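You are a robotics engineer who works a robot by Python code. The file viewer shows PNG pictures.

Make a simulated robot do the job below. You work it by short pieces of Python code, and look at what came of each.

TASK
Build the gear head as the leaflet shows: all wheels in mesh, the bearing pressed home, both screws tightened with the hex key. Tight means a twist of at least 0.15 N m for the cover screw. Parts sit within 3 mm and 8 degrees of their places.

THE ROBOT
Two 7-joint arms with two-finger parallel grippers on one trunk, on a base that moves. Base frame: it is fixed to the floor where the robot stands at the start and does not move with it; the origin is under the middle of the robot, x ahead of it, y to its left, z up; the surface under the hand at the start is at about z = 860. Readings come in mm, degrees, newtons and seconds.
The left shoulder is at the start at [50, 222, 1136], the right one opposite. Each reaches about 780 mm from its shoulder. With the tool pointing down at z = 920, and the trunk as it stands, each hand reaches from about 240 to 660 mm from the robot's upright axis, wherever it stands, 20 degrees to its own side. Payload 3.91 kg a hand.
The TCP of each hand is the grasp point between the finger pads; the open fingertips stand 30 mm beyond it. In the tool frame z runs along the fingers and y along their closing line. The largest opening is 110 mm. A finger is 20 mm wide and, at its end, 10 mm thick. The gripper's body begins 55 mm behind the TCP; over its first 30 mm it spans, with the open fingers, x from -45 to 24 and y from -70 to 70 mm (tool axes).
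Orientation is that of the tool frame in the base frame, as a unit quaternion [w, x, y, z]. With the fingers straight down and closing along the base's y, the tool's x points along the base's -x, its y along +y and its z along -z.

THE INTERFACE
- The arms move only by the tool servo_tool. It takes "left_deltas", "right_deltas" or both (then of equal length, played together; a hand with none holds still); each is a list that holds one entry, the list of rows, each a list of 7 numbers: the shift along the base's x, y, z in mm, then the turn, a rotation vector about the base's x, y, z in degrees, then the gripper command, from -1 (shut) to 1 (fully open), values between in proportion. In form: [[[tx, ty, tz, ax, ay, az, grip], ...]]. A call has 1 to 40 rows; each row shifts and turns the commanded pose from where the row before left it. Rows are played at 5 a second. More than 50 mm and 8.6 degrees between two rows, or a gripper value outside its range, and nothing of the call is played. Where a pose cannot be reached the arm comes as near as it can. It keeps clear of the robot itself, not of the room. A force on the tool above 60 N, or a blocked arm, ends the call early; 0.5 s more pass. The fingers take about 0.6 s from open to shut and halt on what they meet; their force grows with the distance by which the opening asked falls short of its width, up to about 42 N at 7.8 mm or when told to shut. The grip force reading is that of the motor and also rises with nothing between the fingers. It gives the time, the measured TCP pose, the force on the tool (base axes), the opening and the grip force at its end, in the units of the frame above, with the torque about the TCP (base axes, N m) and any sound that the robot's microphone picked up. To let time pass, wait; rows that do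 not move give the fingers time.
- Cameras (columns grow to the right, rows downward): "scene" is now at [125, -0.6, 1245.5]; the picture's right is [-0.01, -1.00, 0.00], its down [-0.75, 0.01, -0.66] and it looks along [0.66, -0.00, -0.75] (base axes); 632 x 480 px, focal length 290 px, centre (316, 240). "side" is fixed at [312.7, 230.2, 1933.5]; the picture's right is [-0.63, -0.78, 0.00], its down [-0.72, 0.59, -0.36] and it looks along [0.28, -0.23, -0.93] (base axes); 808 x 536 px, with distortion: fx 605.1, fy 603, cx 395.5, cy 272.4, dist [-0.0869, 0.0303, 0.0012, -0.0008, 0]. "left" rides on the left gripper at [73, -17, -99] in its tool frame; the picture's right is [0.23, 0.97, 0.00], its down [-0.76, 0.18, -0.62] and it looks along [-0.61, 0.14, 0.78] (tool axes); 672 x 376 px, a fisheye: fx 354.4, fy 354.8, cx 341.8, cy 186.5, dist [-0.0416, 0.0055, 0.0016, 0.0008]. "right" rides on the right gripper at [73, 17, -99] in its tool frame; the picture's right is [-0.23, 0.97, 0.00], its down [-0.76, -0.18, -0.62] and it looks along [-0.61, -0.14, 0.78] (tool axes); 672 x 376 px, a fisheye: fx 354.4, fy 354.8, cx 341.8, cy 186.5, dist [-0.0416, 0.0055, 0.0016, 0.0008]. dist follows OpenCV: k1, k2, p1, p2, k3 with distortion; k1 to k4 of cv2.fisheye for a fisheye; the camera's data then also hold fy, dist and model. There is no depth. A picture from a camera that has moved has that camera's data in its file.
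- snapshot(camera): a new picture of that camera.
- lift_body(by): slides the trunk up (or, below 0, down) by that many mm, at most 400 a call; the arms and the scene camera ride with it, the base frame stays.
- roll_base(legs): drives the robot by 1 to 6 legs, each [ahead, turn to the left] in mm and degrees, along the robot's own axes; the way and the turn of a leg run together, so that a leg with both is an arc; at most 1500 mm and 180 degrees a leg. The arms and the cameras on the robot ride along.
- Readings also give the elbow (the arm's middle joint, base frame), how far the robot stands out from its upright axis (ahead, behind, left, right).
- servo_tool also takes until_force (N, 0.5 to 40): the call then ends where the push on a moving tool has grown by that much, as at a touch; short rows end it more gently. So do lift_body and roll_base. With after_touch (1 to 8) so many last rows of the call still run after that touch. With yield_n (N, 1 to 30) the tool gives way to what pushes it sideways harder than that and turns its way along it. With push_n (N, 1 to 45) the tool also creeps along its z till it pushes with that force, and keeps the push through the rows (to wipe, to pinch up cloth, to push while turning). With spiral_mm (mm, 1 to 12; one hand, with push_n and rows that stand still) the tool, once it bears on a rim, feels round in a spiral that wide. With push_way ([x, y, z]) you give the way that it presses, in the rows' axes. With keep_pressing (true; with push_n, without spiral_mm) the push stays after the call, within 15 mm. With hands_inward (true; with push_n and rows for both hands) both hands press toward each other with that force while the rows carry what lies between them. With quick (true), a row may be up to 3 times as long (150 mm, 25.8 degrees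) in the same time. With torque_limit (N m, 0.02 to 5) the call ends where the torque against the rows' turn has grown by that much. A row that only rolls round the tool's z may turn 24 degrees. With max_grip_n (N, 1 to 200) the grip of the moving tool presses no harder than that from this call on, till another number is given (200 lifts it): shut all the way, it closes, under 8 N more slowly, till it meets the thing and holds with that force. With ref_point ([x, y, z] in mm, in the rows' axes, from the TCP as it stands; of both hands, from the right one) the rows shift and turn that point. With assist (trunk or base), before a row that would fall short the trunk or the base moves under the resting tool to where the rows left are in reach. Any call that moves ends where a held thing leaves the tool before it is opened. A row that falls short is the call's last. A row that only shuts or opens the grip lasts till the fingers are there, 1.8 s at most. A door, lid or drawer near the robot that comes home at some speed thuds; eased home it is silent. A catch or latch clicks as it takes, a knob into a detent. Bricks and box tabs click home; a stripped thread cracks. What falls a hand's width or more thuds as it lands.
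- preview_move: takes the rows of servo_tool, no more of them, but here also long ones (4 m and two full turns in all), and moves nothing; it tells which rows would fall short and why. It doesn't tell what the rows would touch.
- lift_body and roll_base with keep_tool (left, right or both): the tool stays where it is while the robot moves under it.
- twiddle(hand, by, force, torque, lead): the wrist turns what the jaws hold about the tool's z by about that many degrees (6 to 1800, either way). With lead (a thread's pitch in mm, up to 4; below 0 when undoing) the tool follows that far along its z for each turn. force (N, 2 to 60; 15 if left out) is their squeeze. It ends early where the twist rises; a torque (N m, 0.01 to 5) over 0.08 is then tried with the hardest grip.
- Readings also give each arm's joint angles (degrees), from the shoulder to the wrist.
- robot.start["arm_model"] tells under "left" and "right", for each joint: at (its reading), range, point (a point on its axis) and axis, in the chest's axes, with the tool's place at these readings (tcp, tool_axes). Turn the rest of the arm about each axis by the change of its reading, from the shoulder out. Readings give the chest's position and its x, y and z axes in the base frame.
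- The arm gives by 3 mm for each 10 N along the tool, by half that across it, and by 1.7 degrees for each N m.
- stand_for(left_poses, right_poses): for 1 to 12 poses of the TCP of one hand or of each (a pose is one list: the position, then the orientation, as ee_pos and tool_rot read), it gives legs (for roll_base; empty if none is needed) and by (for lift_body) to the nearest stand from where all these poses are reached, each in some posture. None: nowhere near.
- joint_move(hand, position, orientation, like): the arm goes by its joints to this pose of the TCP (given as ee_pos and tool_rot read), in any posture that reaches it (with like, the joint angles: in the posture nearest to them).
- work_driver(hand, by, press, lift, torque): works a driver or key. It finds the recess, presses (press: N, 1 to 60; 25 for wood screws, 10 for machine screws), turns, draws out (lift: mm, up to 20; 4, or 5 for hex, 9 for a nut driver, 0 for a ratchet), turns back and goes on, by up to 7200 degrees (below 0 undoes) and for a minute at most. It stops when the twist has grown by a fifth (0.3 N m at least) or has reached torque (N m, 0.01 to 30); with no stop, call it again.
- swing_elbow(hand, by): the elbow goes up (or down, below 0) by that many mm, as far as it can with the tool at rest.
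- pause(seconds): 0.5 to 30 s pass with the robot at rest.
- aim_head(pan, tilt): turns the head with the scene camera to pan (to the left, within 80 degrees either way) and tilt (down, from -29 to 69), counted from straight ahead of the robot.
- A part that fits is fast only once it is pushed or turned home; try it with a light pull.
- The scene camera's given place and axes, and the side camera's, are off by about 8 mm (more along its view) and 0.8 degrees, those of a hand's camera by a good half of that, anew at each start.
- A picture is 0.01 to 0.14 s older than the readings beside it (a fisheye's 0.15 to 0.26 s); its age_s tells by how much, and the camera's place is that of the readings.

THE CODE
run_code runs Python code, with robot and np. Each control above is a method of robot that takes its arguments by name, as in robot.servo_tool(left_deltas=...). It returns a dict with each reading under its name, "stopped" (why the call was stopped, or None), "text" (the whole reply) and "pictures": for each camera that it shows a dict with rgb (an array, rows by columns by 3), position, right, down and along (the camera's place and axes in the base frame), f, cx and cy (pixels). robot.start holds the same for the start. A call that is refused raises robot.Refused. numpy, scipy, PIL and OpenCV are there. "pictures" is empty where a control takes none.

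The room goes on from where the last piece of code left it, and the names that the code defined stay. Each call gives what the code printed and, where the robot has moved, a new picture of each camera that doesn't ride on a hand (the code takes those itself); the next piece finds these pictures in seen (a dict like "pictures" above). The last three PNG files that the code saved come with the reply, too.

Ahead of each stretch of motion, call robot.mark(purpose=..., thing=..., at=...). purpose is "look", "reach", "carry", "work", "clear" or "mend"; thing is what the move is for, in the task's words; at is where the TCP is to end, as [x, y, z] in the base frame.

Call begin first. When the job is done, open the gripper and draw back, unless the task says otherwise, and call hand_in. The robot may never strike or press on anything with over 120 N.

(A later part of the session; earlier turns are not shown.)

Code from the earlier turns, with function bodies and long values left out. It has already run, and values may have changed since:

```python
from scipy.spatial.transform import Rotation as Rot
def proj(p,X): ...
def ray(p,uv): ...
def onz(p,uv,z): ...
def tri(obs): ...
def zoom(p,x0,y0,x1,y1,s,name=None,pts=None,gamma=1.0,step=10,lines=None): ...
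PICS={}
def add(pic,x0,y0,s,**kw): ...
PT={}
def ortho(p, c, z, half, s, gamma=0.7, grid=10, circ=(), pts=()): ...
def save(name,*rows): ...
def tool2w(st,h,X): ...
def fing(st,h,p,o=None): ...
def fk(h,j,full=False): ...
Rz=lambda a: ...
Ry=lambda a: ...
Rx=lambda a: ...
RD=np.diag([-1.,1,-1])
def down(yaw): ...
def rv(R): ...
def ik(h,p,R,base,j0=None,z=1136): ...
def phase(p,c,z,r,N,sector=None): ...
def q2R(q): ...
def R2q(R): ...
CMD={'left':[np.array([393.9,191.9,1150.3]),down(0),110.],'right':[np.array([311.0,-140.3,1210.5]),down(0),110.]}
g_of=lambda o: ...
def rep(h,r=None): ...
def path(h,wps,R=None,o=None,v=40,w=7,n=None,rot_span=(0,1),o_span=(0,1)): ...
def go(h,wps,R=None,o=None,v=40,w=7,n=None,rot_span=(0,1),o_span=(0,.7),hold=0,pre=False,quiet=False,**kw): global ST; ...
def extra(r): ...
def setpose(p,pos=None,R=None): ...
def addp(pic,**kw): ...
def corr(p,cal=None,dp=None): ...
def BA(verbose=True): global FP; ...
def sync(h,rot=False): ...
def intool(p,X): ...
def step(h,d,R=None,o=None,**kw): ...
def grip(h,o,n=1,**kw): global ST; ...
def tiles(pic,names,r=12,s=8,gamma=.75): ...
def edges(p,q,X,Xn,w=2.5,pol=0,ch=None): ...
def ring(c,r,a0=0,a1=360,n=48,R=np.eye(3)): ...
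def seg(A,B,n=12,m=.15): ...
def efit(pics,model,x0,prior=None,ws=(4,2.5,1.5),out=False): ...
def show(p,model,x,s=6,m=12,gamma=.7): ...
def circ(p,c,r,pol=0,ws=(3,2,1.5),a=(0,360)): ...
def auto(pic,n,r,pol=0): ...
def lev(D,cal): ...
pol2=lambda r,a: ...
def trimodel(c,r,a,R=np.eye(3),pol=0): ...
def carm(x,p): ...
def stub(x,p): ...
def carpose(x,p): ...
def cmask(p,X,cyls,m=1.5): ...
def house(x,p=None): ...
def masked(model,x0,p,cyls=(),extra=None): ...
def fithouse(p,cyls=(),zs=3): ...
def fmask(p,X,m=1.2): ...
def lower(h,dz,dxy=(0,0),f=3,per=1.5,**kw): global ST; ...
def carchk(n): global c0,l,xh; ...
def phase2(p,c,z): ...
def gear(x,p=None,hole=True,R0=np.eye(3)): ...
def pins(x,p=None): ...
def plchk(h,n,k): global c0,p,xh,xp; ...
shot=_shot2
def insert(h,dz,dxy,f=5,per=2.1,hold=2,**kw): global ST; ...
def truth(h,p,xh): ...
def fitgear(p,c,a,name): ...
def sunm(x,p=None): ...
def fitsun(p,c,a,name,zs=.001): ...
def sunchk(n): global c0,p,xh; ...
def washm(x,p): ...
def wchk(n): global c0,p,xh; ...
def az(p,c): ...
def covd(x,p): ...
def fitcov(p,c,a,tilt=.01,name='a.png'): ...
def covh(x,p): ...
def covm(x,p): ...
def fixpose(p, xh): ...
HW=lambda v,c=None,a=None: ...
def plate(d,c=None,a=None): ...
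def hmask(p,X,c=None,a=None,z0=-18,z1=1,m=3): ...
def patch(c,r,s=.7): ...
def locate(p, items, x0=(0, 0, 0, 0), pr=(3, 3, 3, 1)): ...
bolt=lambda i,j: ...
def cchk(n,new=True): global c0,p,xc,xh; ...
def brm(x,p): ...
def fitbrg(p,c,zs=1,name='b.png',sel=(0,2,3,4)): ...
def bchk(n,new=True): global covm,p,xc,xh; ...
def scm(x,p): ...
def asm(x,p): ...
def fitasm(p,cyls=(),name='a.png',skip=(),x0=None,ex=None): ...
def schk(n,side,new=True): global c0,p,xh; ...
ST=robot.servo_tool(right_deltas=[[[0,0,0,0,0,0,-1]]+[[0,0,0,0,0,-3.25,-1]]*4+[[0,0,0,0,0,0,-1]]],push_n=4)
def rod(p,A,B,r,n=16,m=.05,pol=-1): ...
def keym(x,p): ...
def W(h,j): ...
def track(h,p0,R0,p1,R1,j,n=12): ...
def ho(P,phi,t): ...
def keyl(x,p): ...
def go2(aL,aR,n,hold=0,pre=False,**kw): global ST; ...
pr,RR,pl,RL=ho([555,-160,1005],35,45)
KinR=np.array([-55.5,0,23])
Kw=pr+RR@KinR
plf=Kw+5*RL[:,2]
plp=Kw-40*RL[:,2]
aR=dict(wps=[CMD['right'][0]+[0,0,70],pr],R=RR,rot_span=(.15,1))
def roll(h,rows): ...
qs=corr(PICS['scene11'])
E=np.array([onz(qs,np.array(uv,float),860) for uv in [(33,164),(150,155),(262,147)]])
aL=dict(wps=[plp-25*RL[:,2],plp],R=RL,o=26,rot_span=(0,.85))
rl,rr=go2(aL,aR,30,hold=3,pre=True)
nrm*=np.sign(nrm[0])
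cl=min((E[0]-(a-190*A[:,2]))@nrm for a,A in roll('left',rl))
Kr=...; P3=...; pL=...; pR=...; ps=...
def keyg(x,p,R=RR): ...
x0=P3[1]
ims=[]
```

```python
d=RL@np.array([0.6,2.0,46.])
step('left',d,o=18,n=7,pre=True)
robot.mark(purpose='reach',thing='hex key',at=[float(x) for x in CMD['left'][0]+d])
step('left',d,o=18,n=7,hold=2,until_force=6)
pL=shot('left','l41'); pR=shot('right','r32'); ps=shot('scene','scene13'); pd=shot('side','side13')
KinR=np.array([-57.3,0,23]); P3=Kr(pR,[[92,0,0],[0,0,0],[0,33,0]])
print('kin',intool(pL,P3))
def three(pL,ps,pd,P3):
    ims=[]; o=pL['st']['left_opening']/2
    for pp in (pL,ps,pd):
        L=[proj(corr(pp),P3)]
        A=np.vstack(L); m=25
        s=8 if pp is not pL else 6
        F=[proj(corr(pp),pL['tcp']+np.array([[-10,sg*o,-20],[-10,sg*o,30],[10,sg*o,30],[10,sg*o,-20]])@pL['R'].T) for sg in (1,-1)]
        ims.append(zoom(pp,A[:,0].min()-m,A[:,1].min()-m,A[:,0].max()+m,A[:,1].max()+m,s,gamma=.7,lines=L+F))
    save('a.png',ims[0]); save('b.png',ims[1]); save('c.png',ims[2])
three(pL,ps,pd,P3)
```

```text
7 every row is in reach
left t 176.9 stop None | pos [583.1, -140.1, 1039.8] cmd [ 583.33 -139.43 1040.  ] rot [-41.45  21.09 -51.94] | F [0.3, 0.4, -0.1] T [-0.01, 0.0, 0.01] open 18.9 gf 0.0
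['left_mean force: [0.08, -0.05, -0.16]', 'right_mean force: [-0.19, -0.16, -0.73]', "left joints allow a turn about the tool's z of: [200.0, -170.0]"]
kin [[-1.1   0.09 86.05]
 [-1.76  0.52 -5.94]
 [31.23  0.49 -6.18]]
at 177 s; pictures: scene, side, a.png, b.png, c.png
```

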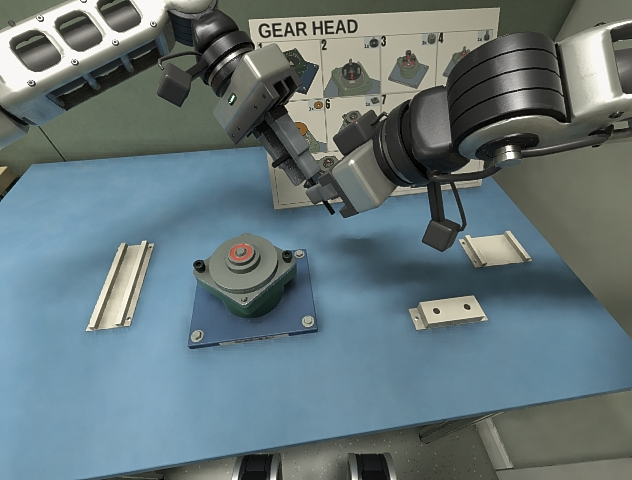

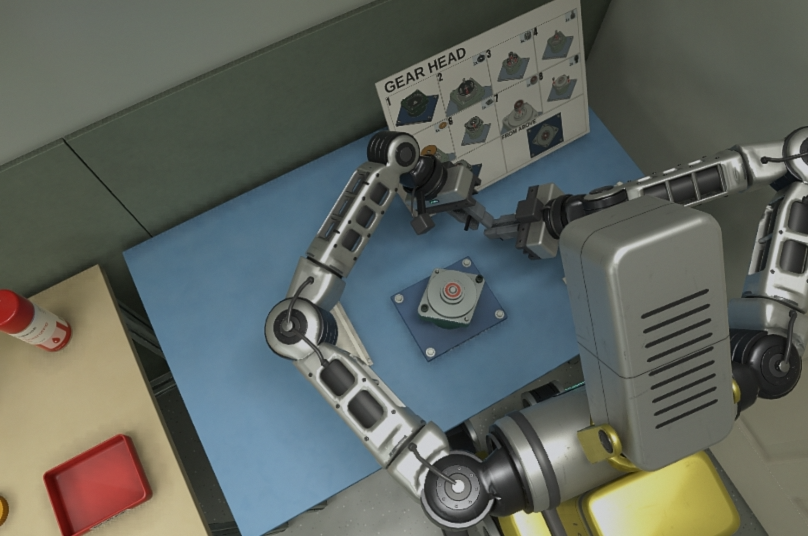

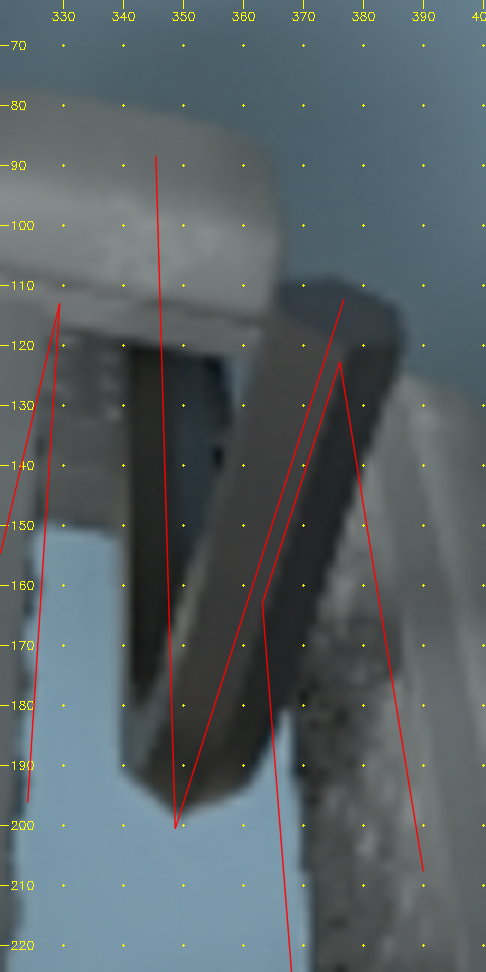

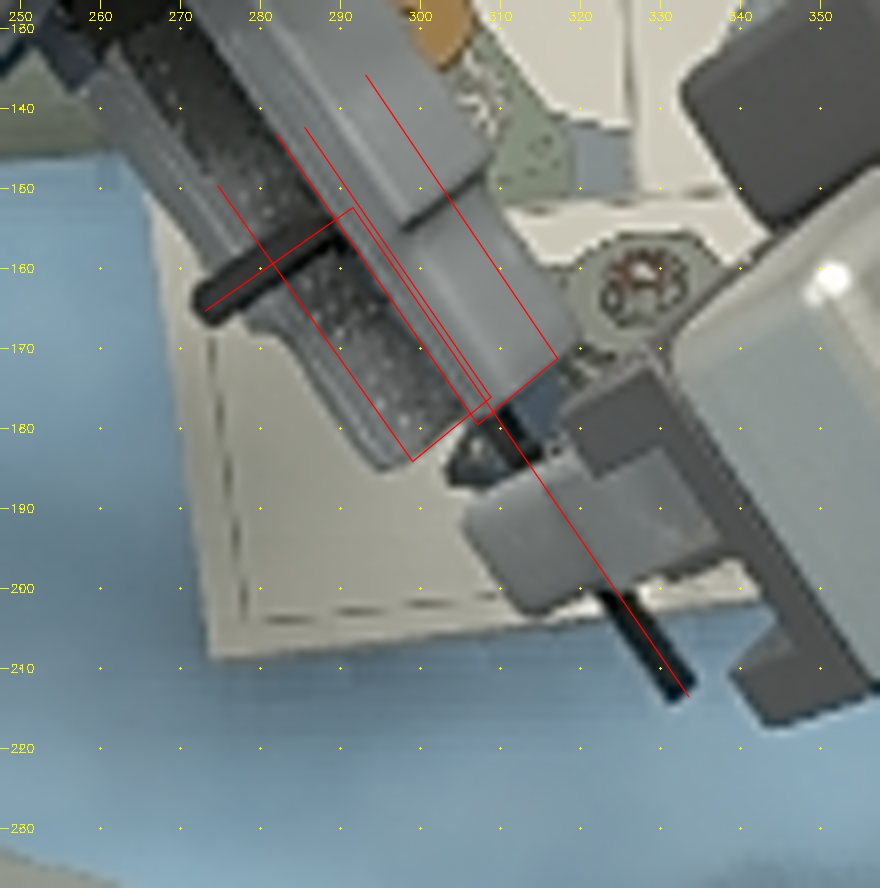

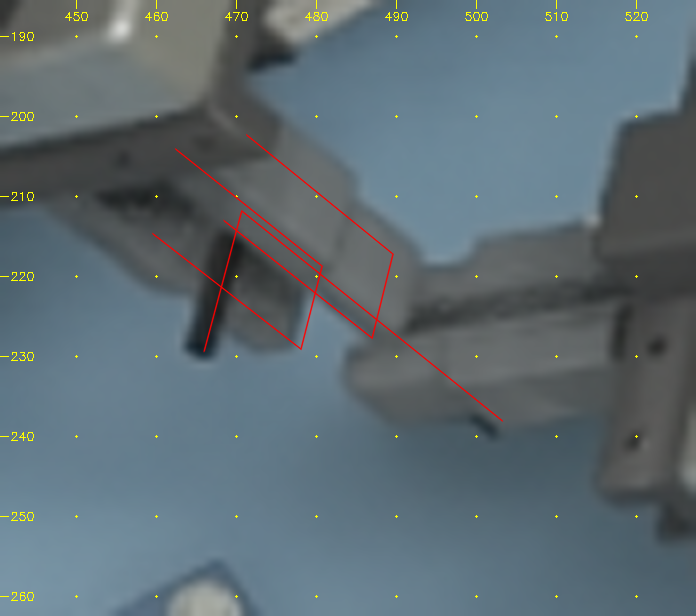

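```python
HO=dict(left=[CMD['left'][0].copy(),CMD['left'][1].copy()],right=[CMD['right'][0].copy(),CMD['right'][1].copy()],pL=pL,pR=pR)
grip('left',0,1,max_grip_n=200); rep('right')
if 3<ST['left_opening']<8 and ST['left_gripper_force']>30:
    robot.mark(purpose='clear',thing='hex key',at=[float(x) for x in CMD['right'][0]])
    grip('right',22,1); rep('left')
pL=shot('left','l42'); pR=shot('right','r33'); ps=shot('scene','scene14'); pd=shot('side','side14')
P3=Kr(pR,[[92,0,0],[0,0,0],[0,33,0]]); print('kin',intool(pL,P3))
three(pL,ps,pd,P3)
zoom(pR,260,20,460,240,4,'c.png',gamma=.6,lines=[proj(corr(pR),P3)])
```

```text
left t 177.5 stop None | pos [583.1, -140.1, 1039.7] cmd [ 583.33 -139.43 1040.  ] rot [-41.33  21.22 -51.94] | F [0.1, -0.6, 0.7] T [0.0, 0.02, 0.01] open 5.0 gf 41.6
['left_mean force: [-0.28, 0.0, 0.23]', 'right_mean force: [-0.29, -0.05, -0.37]', "left joints allow a turn about the tool's z of: [200.0, -170.0]"]
right t 177.5 stop None | pos [541.3, -171.4, 1019.3] cmd [ 540.52 -170.14 1022.68] rot [ 13.72 -43.3   33.28] | F [0.3, 0.5, -0.6] T [-0.05, 0.05, -0.01] open 5.9 gf 25.9
right t 178.1 stop None | pos [541.3, -171.4, 1019.4] cmd [ 540.52 -170.14 1022.68] rot [ 13.72 -43.3   33.28] | F [-0.2, 0.0, -0.4] T [0.0, -0.02, 0.03] open 21.9 gf 0.0
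['left_mean force: [0.01, 0.11, 0.04]', 'right_mean force: [0.35, -0.2, -0.41]', "right joints allow a turn about the tool's z of: [360.0, -110.0]"]
left t 178.1 stop None | pos [583.1, -140.1, 1039.7] cmd [ 583.33 -139.43 1040.  ] rot [-41.45  21.09 -51.94] | F [-0.3, 0.0, 0.0] T [-0.03, 0.01, 0.0] open 5.0 gf 41.9
kin [[-1.02  0.03 86.07]
 [-1.6   0.72 -5.92]
 [31.4   0.65 -6.13]]
at 178 s; pictures: scene, side, a.png, b.png, c.png
```

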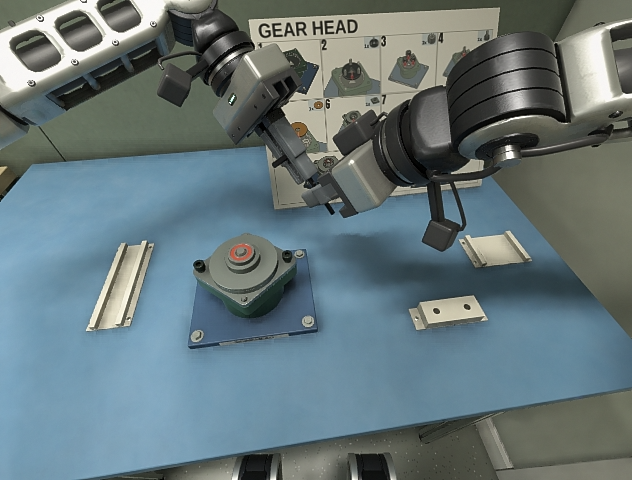

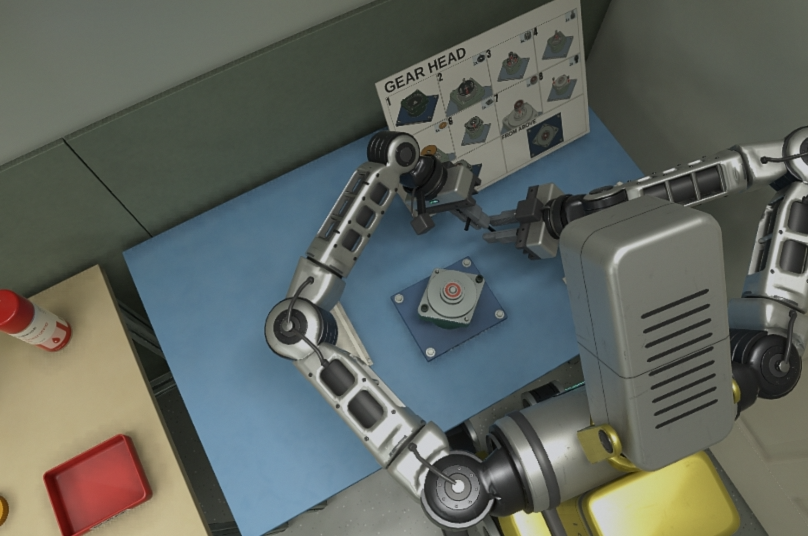

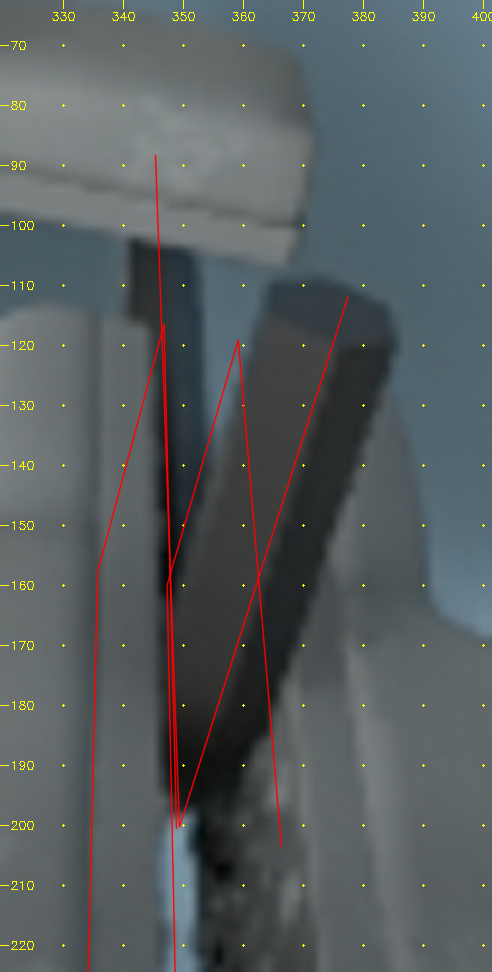

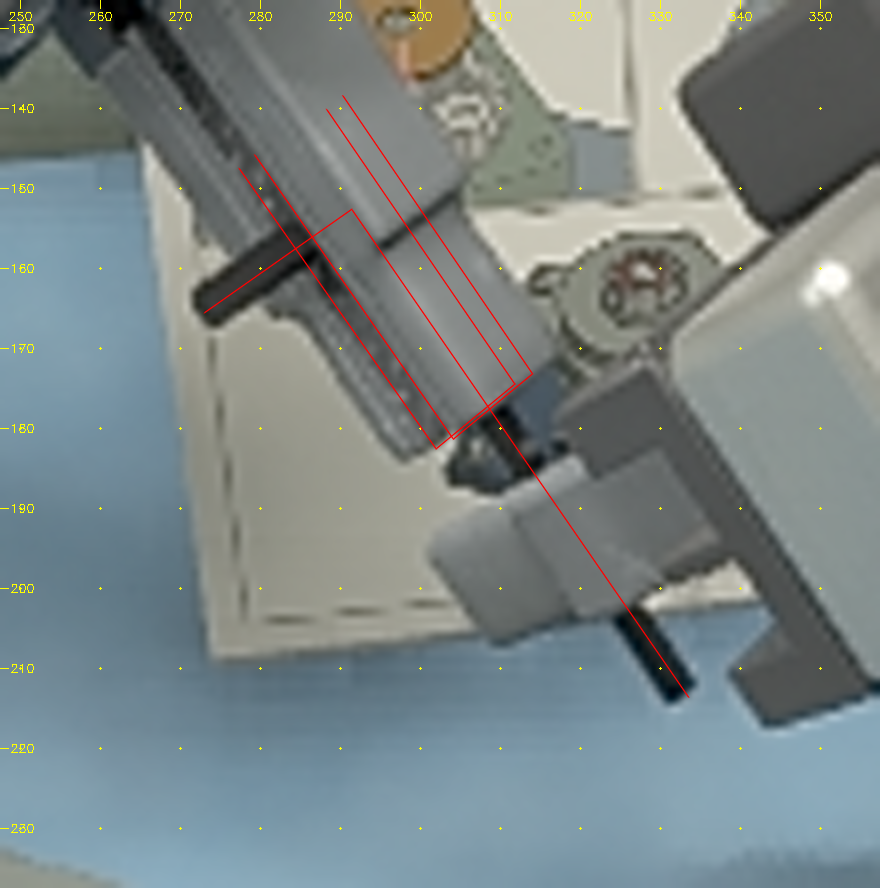

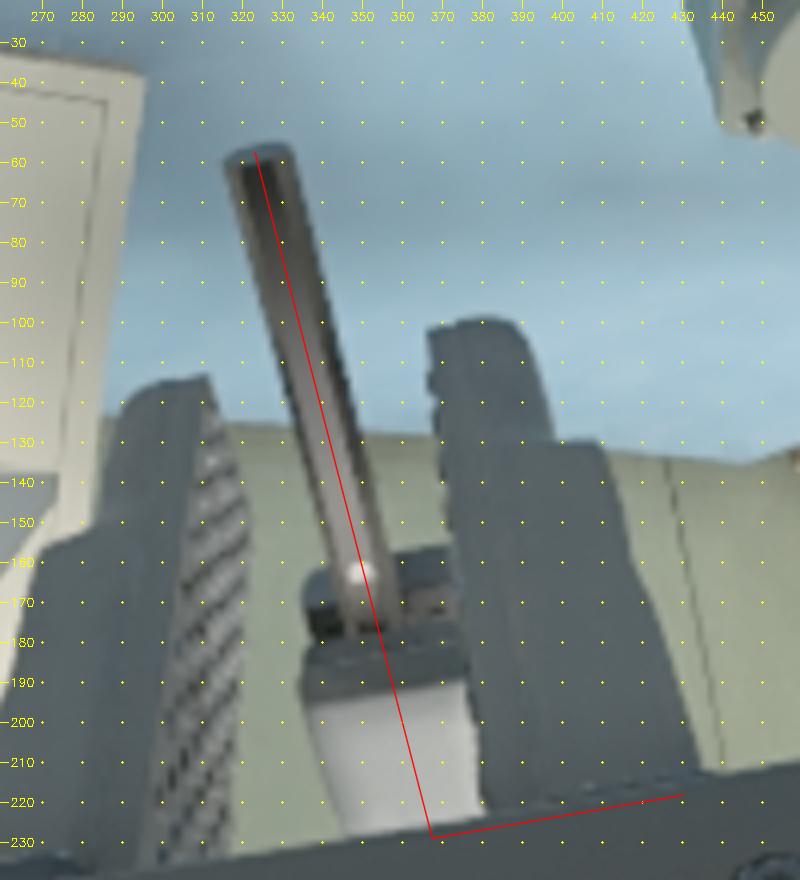

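```python
def play2(rl,rr,el,er,hold=0,pre=False,**kw):
    global ST
    n=max(len(rl),len(rr))+hold
    rl=rl+[[0,0,0,0,0,0,rl[-1][6]]]*(n-len(rl)); rr=rr+[[0,0,0,0,0,0,rr[-1][6]]]*(n-len(rr))
    if pre:
        print('max',[ (np.linalg.norm(np.array(r)[:,:3],axis=1).max().round(1),np.linalg.norm(np.array(r)[:,3:6],axis=1).max().round(1)) for r in (rl,rr)])
        print(len(rl),robot.preview_move(left_deltas=[rl],right_deltas=[rr])['text']); return rl,rr
    ST=robot.servo_tool(left_deltas=[rl],right_deltas=[rr],**kw); CMD['left']=el; CMD['right']=er
    rep('left'); rep('right'); print(extra(ST)); return ST
TIP=np.array([-1.,0,86])
YW=-55
SR=np.array([*PT['hR'][:2],950.5]); SL=np.array([*PT['hL'][:2],950.5])
tg=SR+[0,0,9]-down(YW)@TIP
RPARK=np.array([540,-300,1045.])
rr,er=path('right',[CMD['right'][0]-40*RR[:,2],RPARK],n=12)
rl,el=path('left',[tg+[0,0,14],tg],down(YW),n=14,rot_span=(0,.85))
rl=[[0,0,0,0,0,0,-1.]]*4+rl
print(g_of(0))
a_,b_=play2(rl,rr,el,er,hold=3,pre=True)
for i,((a,A),(b,B)) in enumerate(zip(roll('left',a_),roll('right',b_))):
    t=a+A@TIP; print(i,t.round(),'tip in right',((t-b)@B).round())
```

```text
-1.0
max [(np.float64(9.6), np.float64(5.6)), (np.float64(18.3), np.float64(0.0))]
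21 every row is in reach
0 [ 534. -175.  979.] tip in right [37. -0. 28.]
1 [ 534. -175.  979.] tip in right [37. -0. 36.]
2 [ 534. -175.  979.] tip in right [36. -0. 48.]
3 [ 534. -175.  979.] tip in right [33.  8. 60.]
4 [ 534. -174.  979.] tip in right [29. 23. 69.]
5 [ 533. -171.  977.] tip in right [24. 43. 78.]
6 [ 531. -166.  975.] tip in right [18. 64. 85.]
7 [ 530. -160.  972.] tip in right [13. 86. 93.]
8 [ 528. -152.  970.] tip in right [  7. 107. 100.]
9 [ 526. -144.  969.] tip in right [  2. 126. 107.]
10 [ 524. -135.  968.] tip in right [ -3. 141. 111.]
11 [ 522. -127.  968.] tip in right [ -6. 152. 114.]
12 [ 520. -119.  969.] tip in right [ -8. 160. 115.]
13 [ 517. -112.  969.] tip in right [ -9. 167. 116.]
14 [ 513. -107.  969.] tip in right [ -9. 173. 117.]
15 [ 512. -105.  964.] tip in right [ -6. 176. 120.]
16 [ 512. -105.  961.] tip in right [ -3. 176. 122.]
17 [ 512. -105.  960.] tip in right [ -2. 176. 123.]
18 [ 512. -105.  960.] tip in right [ -2. 176. 123.]
19 [ 512. -105.  960.] tip in right [ -2. 176. 123.]
20 [ 512. -105.  960.] tip in right [ -2. 176. 123.]
at 178 s; pictures: scene, side
```

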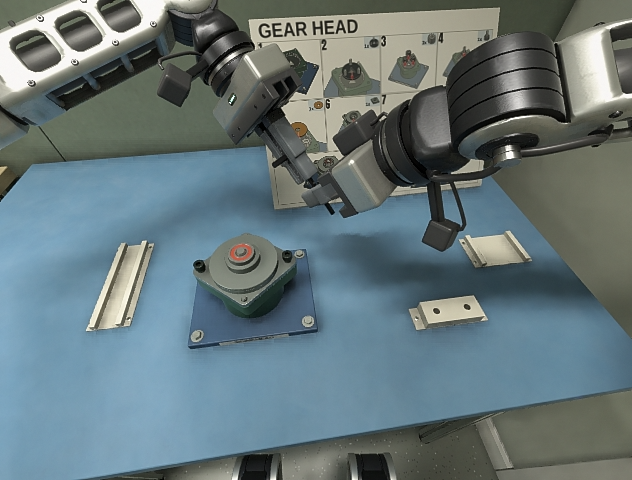

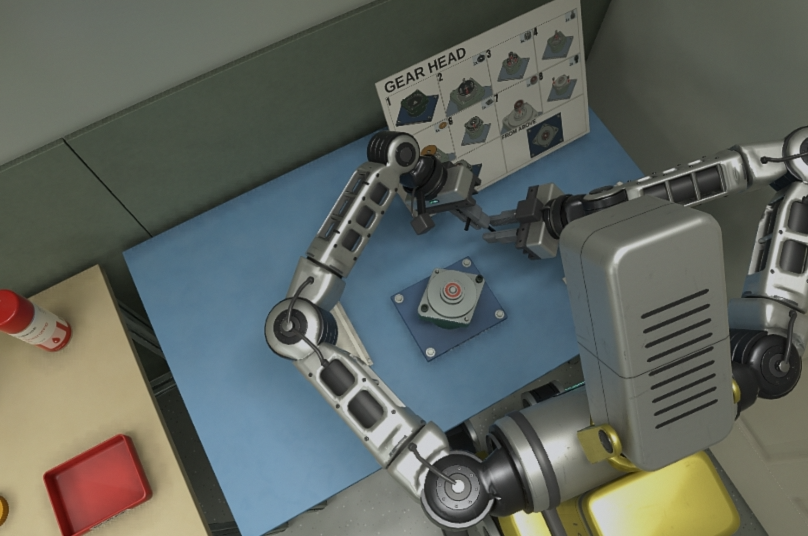

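```python
robot.mark(purpose='carry',thing='hex key',at=[float(x) for x in tg])
play2(rl,rr,el,er,hold=3)
pL=shot('left','l43'); pR=shot('right','r34'); ps=shot('scene','scene15'); pd=shot('side','side15')
def tipview(pL,others,S,tip=None):
    tip=TIP if tip is None else tip
    T=pL['tcp']+np.array([tip,tip-[0,0,56]])@pL['R'].T
    ims=[]
    for pp in [pL]+others:
        q=corr(pp); L=[proj(q,T),proj(q,np.array([S+pol2(6.3,a) for a in range(0,361,15)]))]
        A=np.vstack(L); m=22
        try: ims.append(zoom(pp,A[:,0].min()-m,A[:,1].min()-m,A[:,0].max()+m,A[:,1].max()+m,9,gamma=.6,pts=np.vstack([L[0],L[1][::2]])))
        except Exception as e: print(pp['cam'],'out of view')
    return ims
ims=tipview(pL,[ps,pd,pR],SR)
save('a.png',ims[:2]); save('b.png',ims[2:])
zoom(pR,0,0,672,376,2,'c.png',step=50,gamma=.7)
```

```text
left t 182.6 stop None | pos [512.1, -104.9, 1047.0] cmd [ 511.3  -104.57 1045.5 ] rot [ -0.24   0.   -54.87] | F [-0.3, 0.6, 0.0] T [0.0, 0.01, 0.0] open 5.0 gf 42.1
right t 182.6 stop None | pos [544.3, -299.1, 1041.8] cmd [ 540. -300. 1045.] rot [ 13.48 -43.67  32.81] | F [-0.1, 0.6, 0.3] T [0.02, 0.02, 0.03] open 21.9 gf 0.0
['left_mean force: [0.31, -0.29, -0.09]', 'right_mean force: [-0.15, 0.34, -0.37]', "left joints allow a turn about the tool's z of: [220.0, -160.0]", "right joints allow a turn about the tool's z of: [340.0, 0.0]"]
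at 183 s; pictures: scene, side, a.png, b.png, c.png
```

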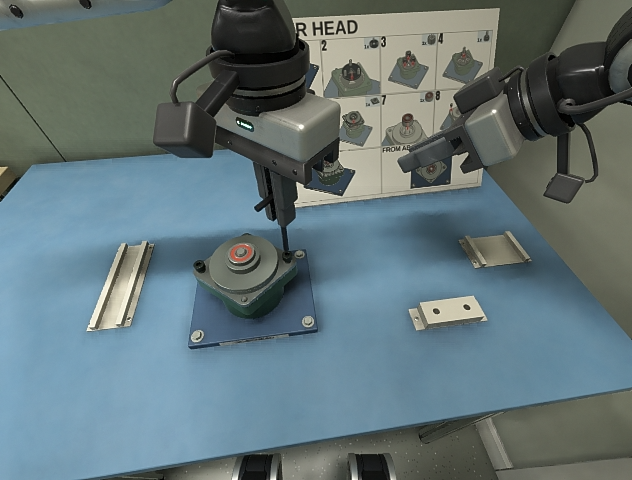

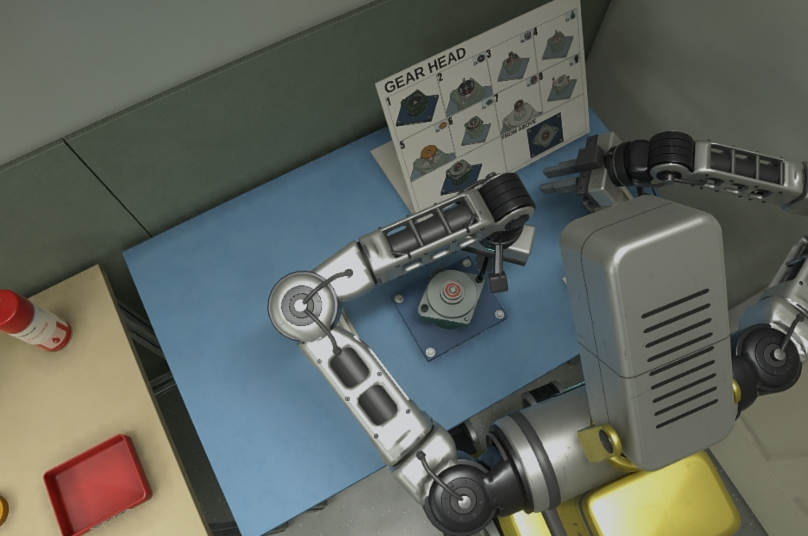

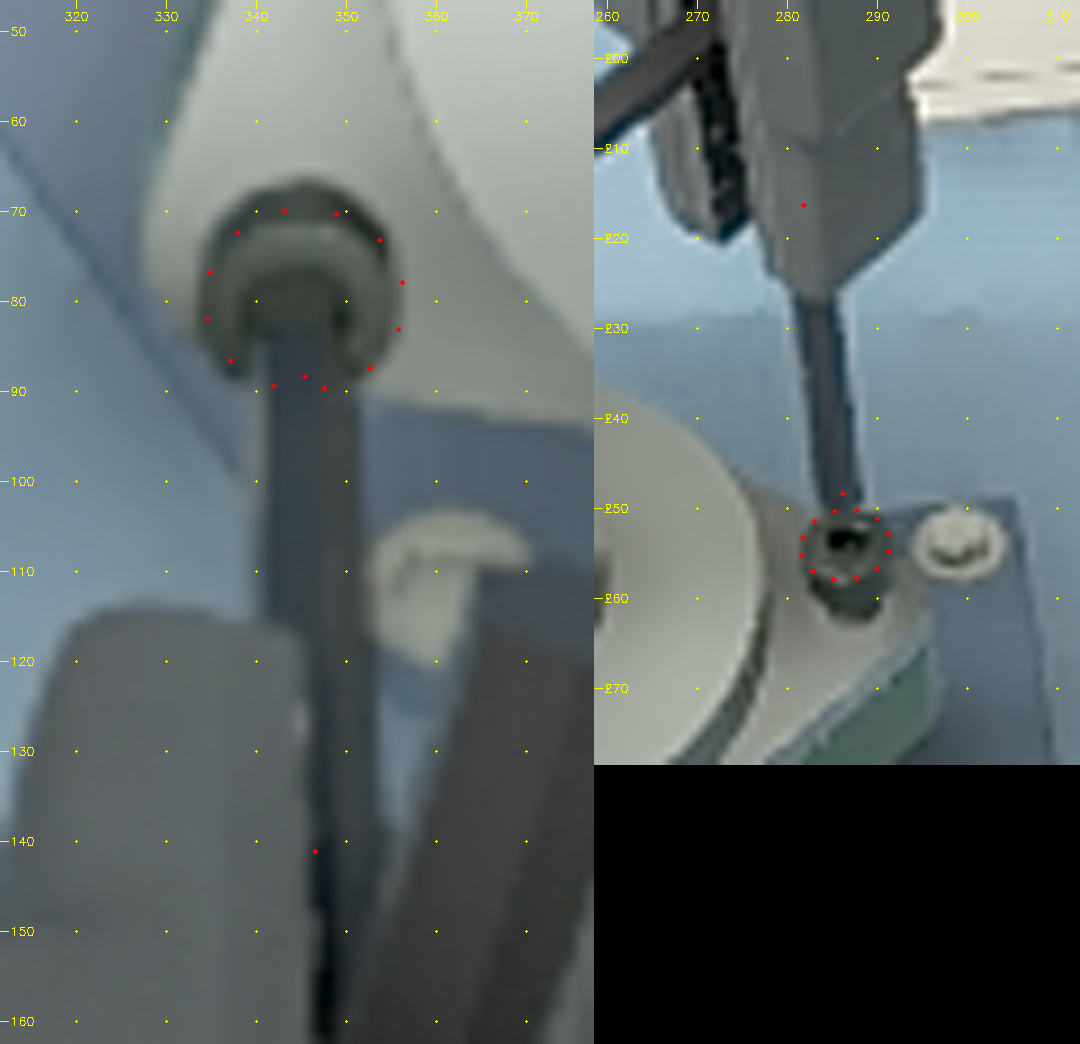

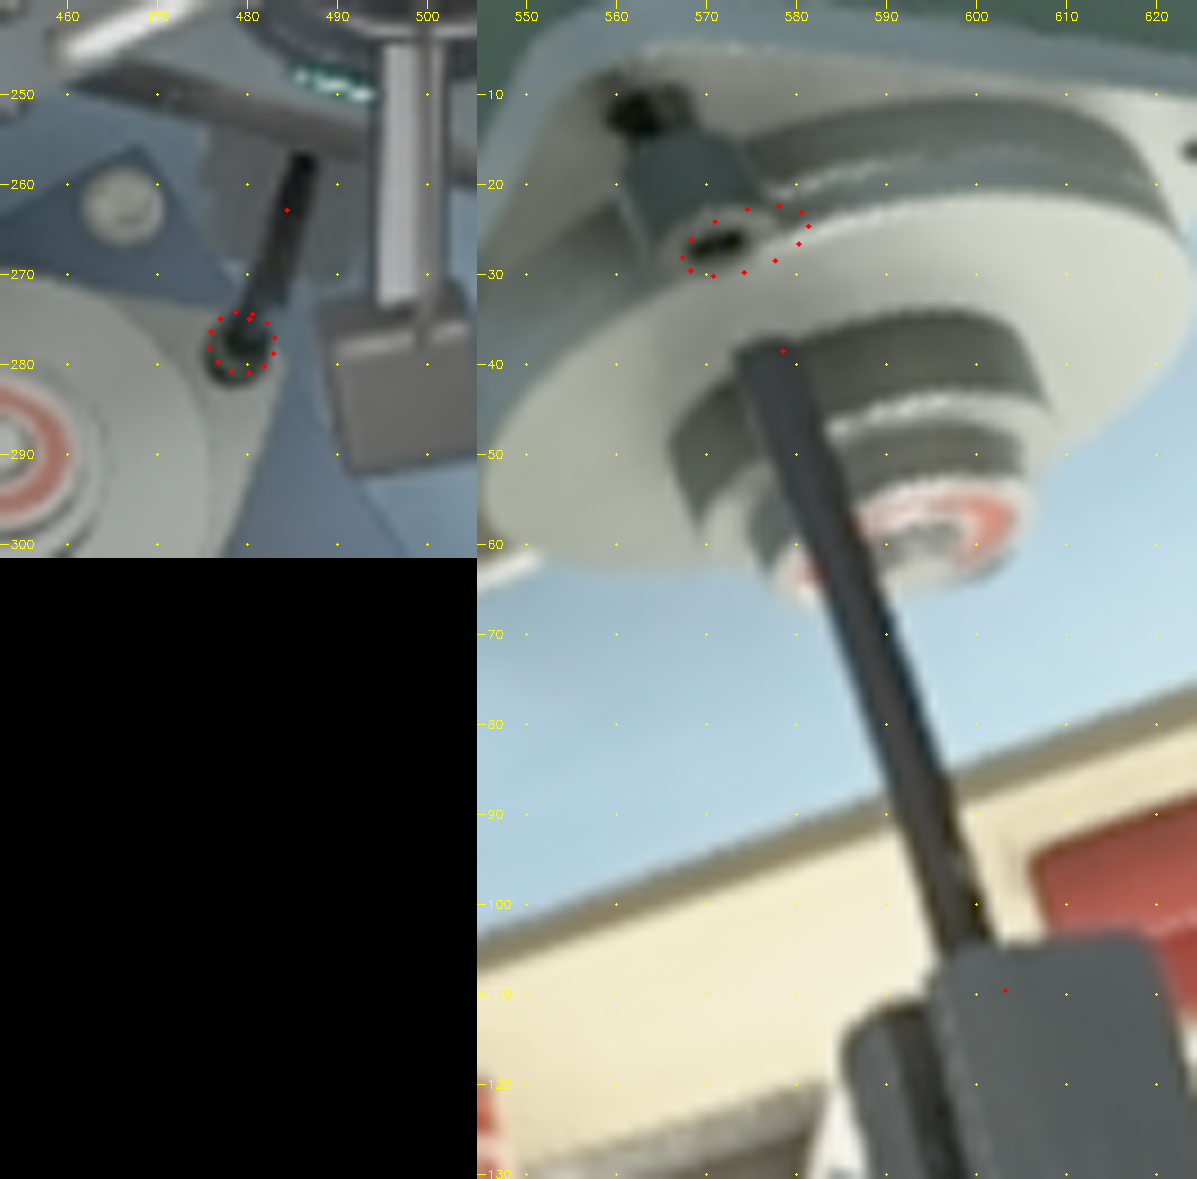

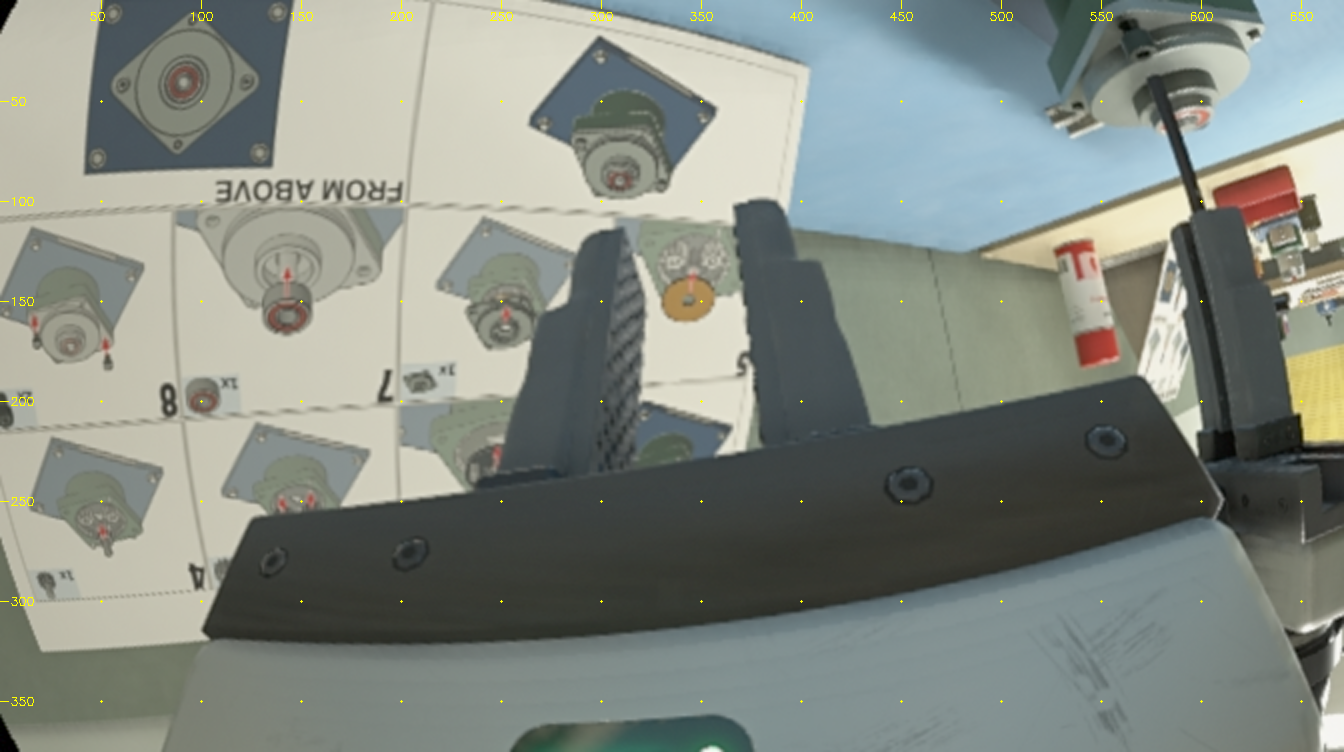

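```python
robot.mark(purpose='work',thing='screw',at=[float(x) for x in CMD['left'][0]-[0,0,20]])
step('left',[0,0,-4.5],n=2)
ST=robot.work_driver(hand='left',by=3600,press=10,lift=5,torque=0.27)
print(ST['text'])
pL=shot('left','l44'); pR=shot('right','r35'); ps=shot('scene','scene16'); pd=shot('side','side16')
ims=tipview(pL,[ps,pd,pR],SR)
save('a.png',ims[:2]); save('b.png',ims[2:])
```

```text
left t 183.4 stop None | pos [511.2, -104.0, 1042.5] cmd [ 511.3  -104.57 1041.  ] rot [ -0.24   0.   -54.87] | F [0.5, -0.4, 1.0] T [0.03, 0.0, 0.0] open 5.0 gf 41.9
clock: 246.6
left_ee_pos: [511.3, -106.3, 1038.5]
left_tool_rot: [0.006, 0.869, -0.495, 0.0]
left_wrist_force: [-0.4, 0.7, -0.8]
left_wrist_torque: [0.0, -0.02, -0.03]
left_opening: 5.0
left_gripper_force: 42.3
left_joint angles: [92.3, 20.7, -73.9, 109.5, 98.0, -104.5, -131.4]
left_elbow: [579.9, 167.0, 1152.3]
right_ee_pos: [544.3, -299.3, 1041.9]
right_tool_rot: [0.366, -0.275, 0.882, 0.113]
right_wrist_force: [0.4, 0.4, 0.0]
right_wrist_torque: [0.0, 0.04, -0.01]
right_opening: 21.9
right_gripper_force: 0.1
right_joint angles: [93.5, 65.2, -85.0, 123.2, -89.7, 51.3, -172.5]
right_elbow: [201.6, -546.1, 1145.6]
trunk travel left (down, up): [-377.0, 106.0]
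robot x, y, heading: [165.3, -25.1, -17.7]
stands out: [476.0, 293.0, 370.0, 547.0]
chest position: [165.3, -25.7, 1134.1]
chest axes: [[0.9523, -0.3052, 0.0], [0.3052, 0.9523, 0.0], [0.0, 0.0, 1.0]]
head pan, tilt: [-0.4, 48.8]
turned: 786.0
at 247 s; pictures: scene, side, a.png, b.png
```

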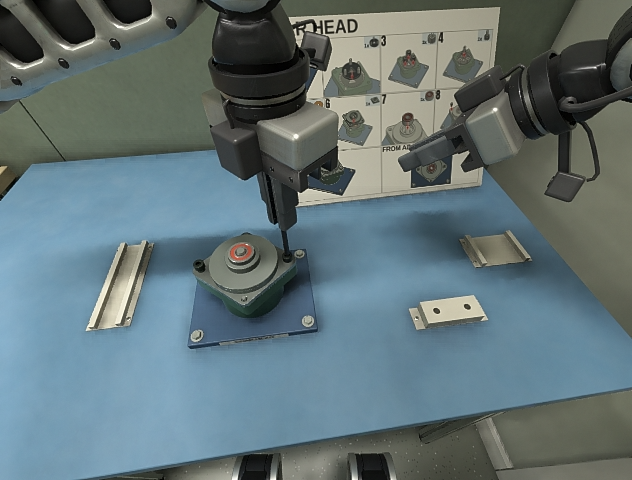

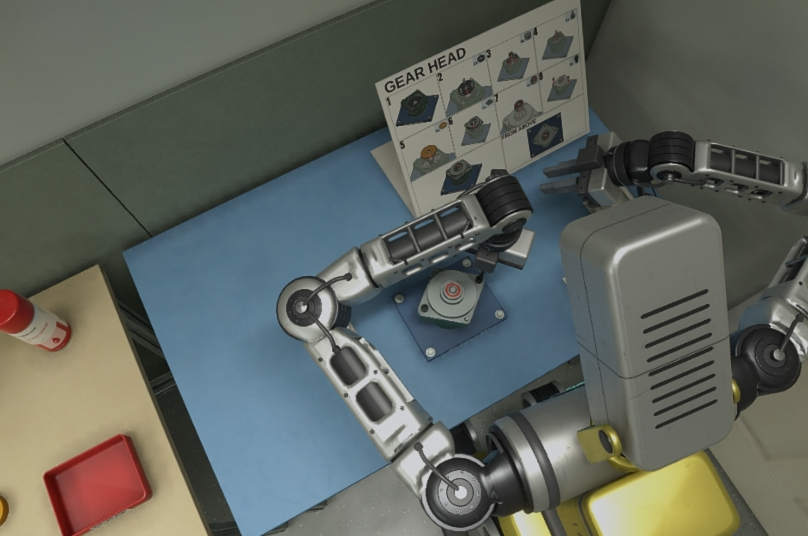

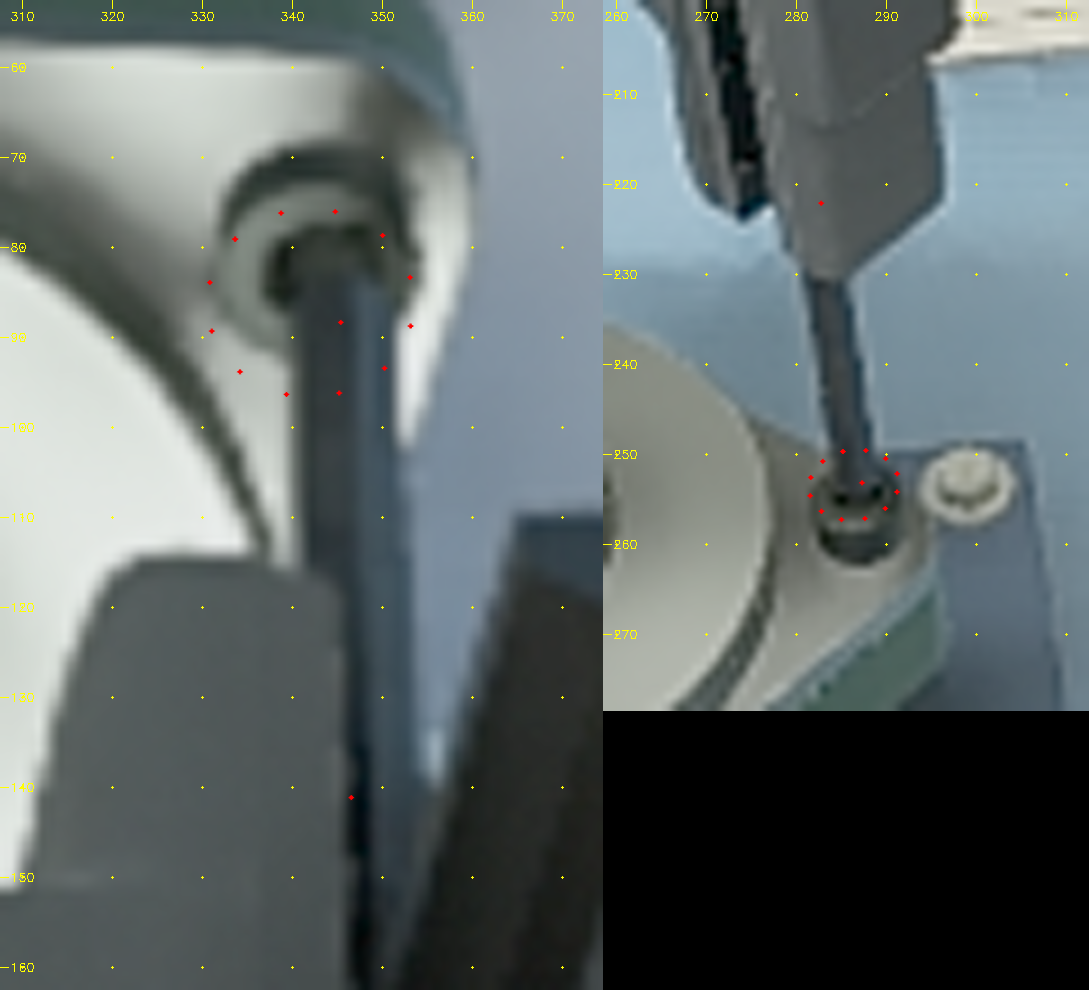

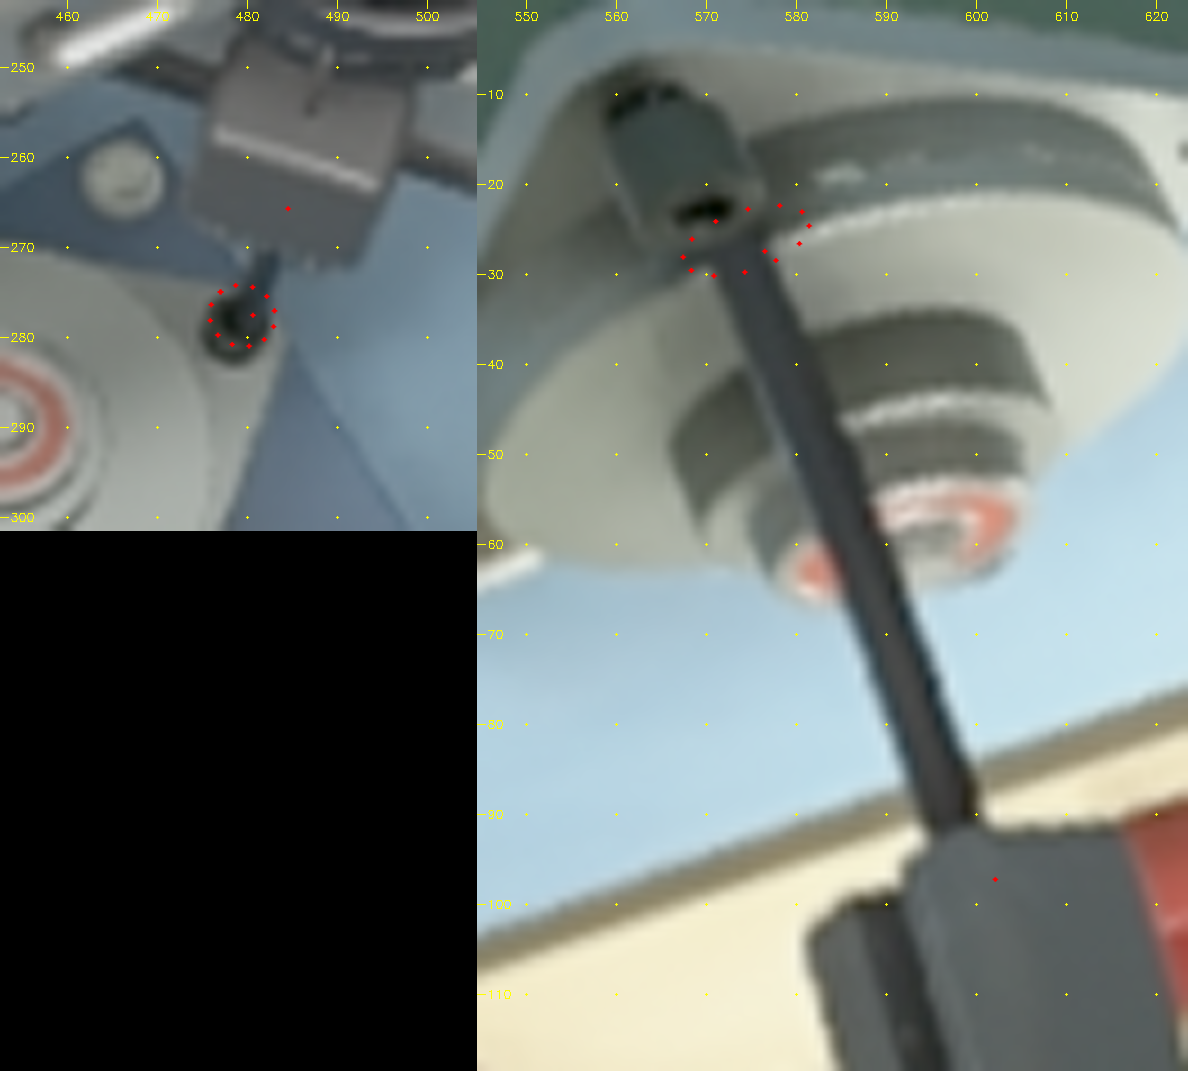

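```python
def headfit(pL,S,z):
    q=corr(pL); x0=np.array([S[0],S[1],z,6.4,8.])
    tp=proj(q,(pL['tcp']+pL['R']@TIP)[None])[0]
    def ex(X,i):
        uv=proj(q,X); return ~((np.abs(uv[:,0]-tp[0]-.5)<8)&(uv[:,1]>tp[1]-8))
    m=masked(scm,x0,pL,(),ex)
    x=efit(pL,m,x0,prior=[3,3,.05,.2,.5],ws=(4,2.5,1.5))
    tip=pL['tcp']+pL['R']@TIP
    print('head',x,'rms %.2f'%efit.rms,'tip',tip,'head-tip',x[:3]-tip,'lean',pL['R'][:2,2]*57.3)
    im=zoom(pL,315,50,375,120,10,gamma=.6,pts=np.vstack([proj(q,c[0]) for c in m(x,pL)]+[tp[None]]))
    return x,tip,im
TIP=np.array([-1.,0.3,86])
x1,t1,i1=headfit(PICS['l43'],SR,950.5); x2,t2,i2=headfit(PICS['l44'],SR,947.8); save('a.png',[i1,i2])
print(rv(PICS['l44']['R']@RD.T))
```

```text
head [ 512.29 -106.34  950.5     6.41    7.97] rms 0.10 tip [ 512.76 -105.85  961.  ] head-tip [ -0.47  -0.49 -10.5 ] lean [-0.11 -0.2 ]
head [ 511.93 -106.36  947.8     6.54    7.68] rms 0.19 tip [ 510.02 -106.49  952.5 ] head-tip [ 1.91  0.13 -4.7 ] lean [-0.34 -0.6 ]
[  0.     0.83 120.66]
at 247 s; pictures: a.png
```

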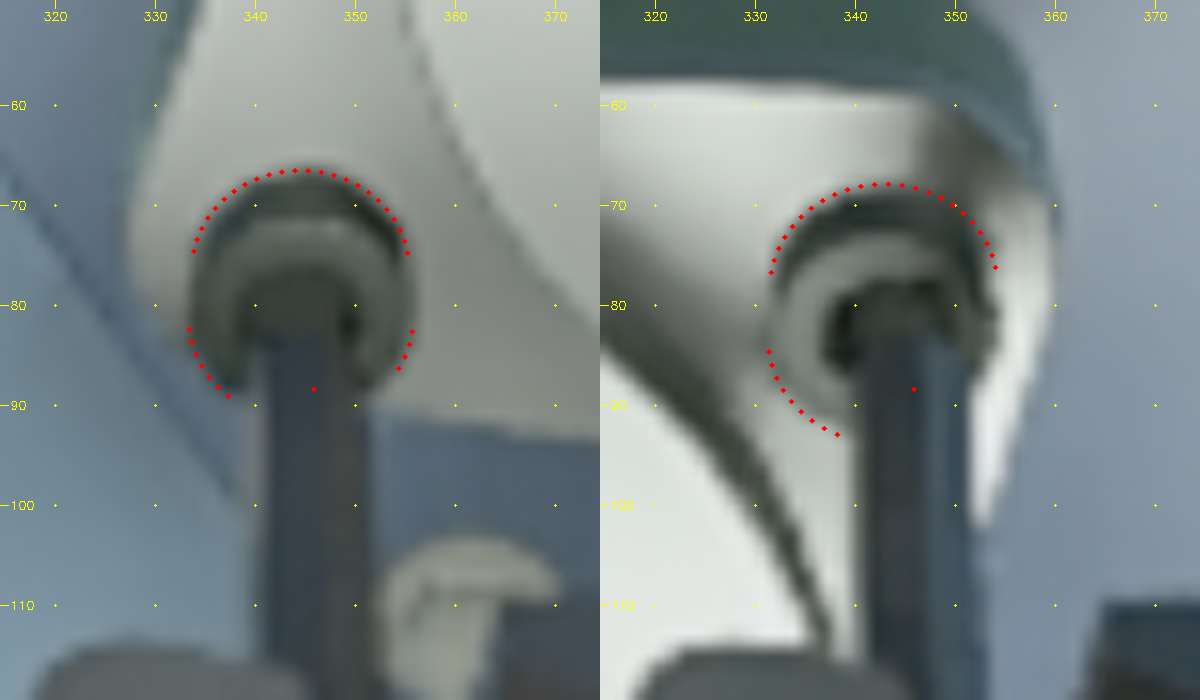

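```python
def yawof(R): return np.degrees(np.arctan2(-R[1,0],-R[0,0]))
def reaim(x,dz=None):
    sync('left',True); R=down(yawof(CMD['left'][1]))
    t=np.array([x[0],x[1],0])-R@TIP; t[2]=CMD['left'][0][2] if dz is None else x[2]+dz+TIP[2]
    go('left',[t],R,n=2)
def drive(k,S,by=3600,torque=0.27):
    global ST,pL,pR,ps,pd
    ST=robot.work_driver(hand='left',by=by,press=10,lift=5,torque=torque)
    print('\n'.join(l for l in ST['text'].split('\n') if not l.startswith(('right_','chest','trunk','robot','stands','head pan')))); print('stopped:',ST['stopped'])
    pL=shot('left','l%d'%k); pR=shot('right','r%d'%k); ps=shot('scene','scene%d'%k); pd=shot('side','side%d'%k)
    ims=tipview(pL,[ps,pd,pR],S)
    save('a.png',ims[:2]); save('b.png',ims[2:])
reaim(x2)
drive(45,SR)
```

```text
left t 247.3 stop None | pos [512.0, -106.1, 1040.5] cmd [ 512.7  -107.06 1038.5 ] rot [  0.     0.14 120.67] | F [-0.4, -0.5, -0.6] T [0.01, 0.02, -0.02] open 5.0 gf 41.8
clock: 317.1
left_ee_pos: [511.3, -103.2, 1038.6]
left_tool_rot: [0.007, 0.84, -0.542, 0.001]
left_wrist_force: [0.0, 0.1, -0.2]
left_wrist_torque: [0.0, 0.02, 0.01]
left_opening: 5.0
left_gripper_force: 41.9
left_joint angles: [90.2, 20.6, -71.6, 110.1, 96.8, -106.4, -137.5]
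left_elbow: [580.2, 167.9, 1142.8]
turned: 101.0
stopped: None
at 317 s; pictures: scene, side, a.png, b.png
```

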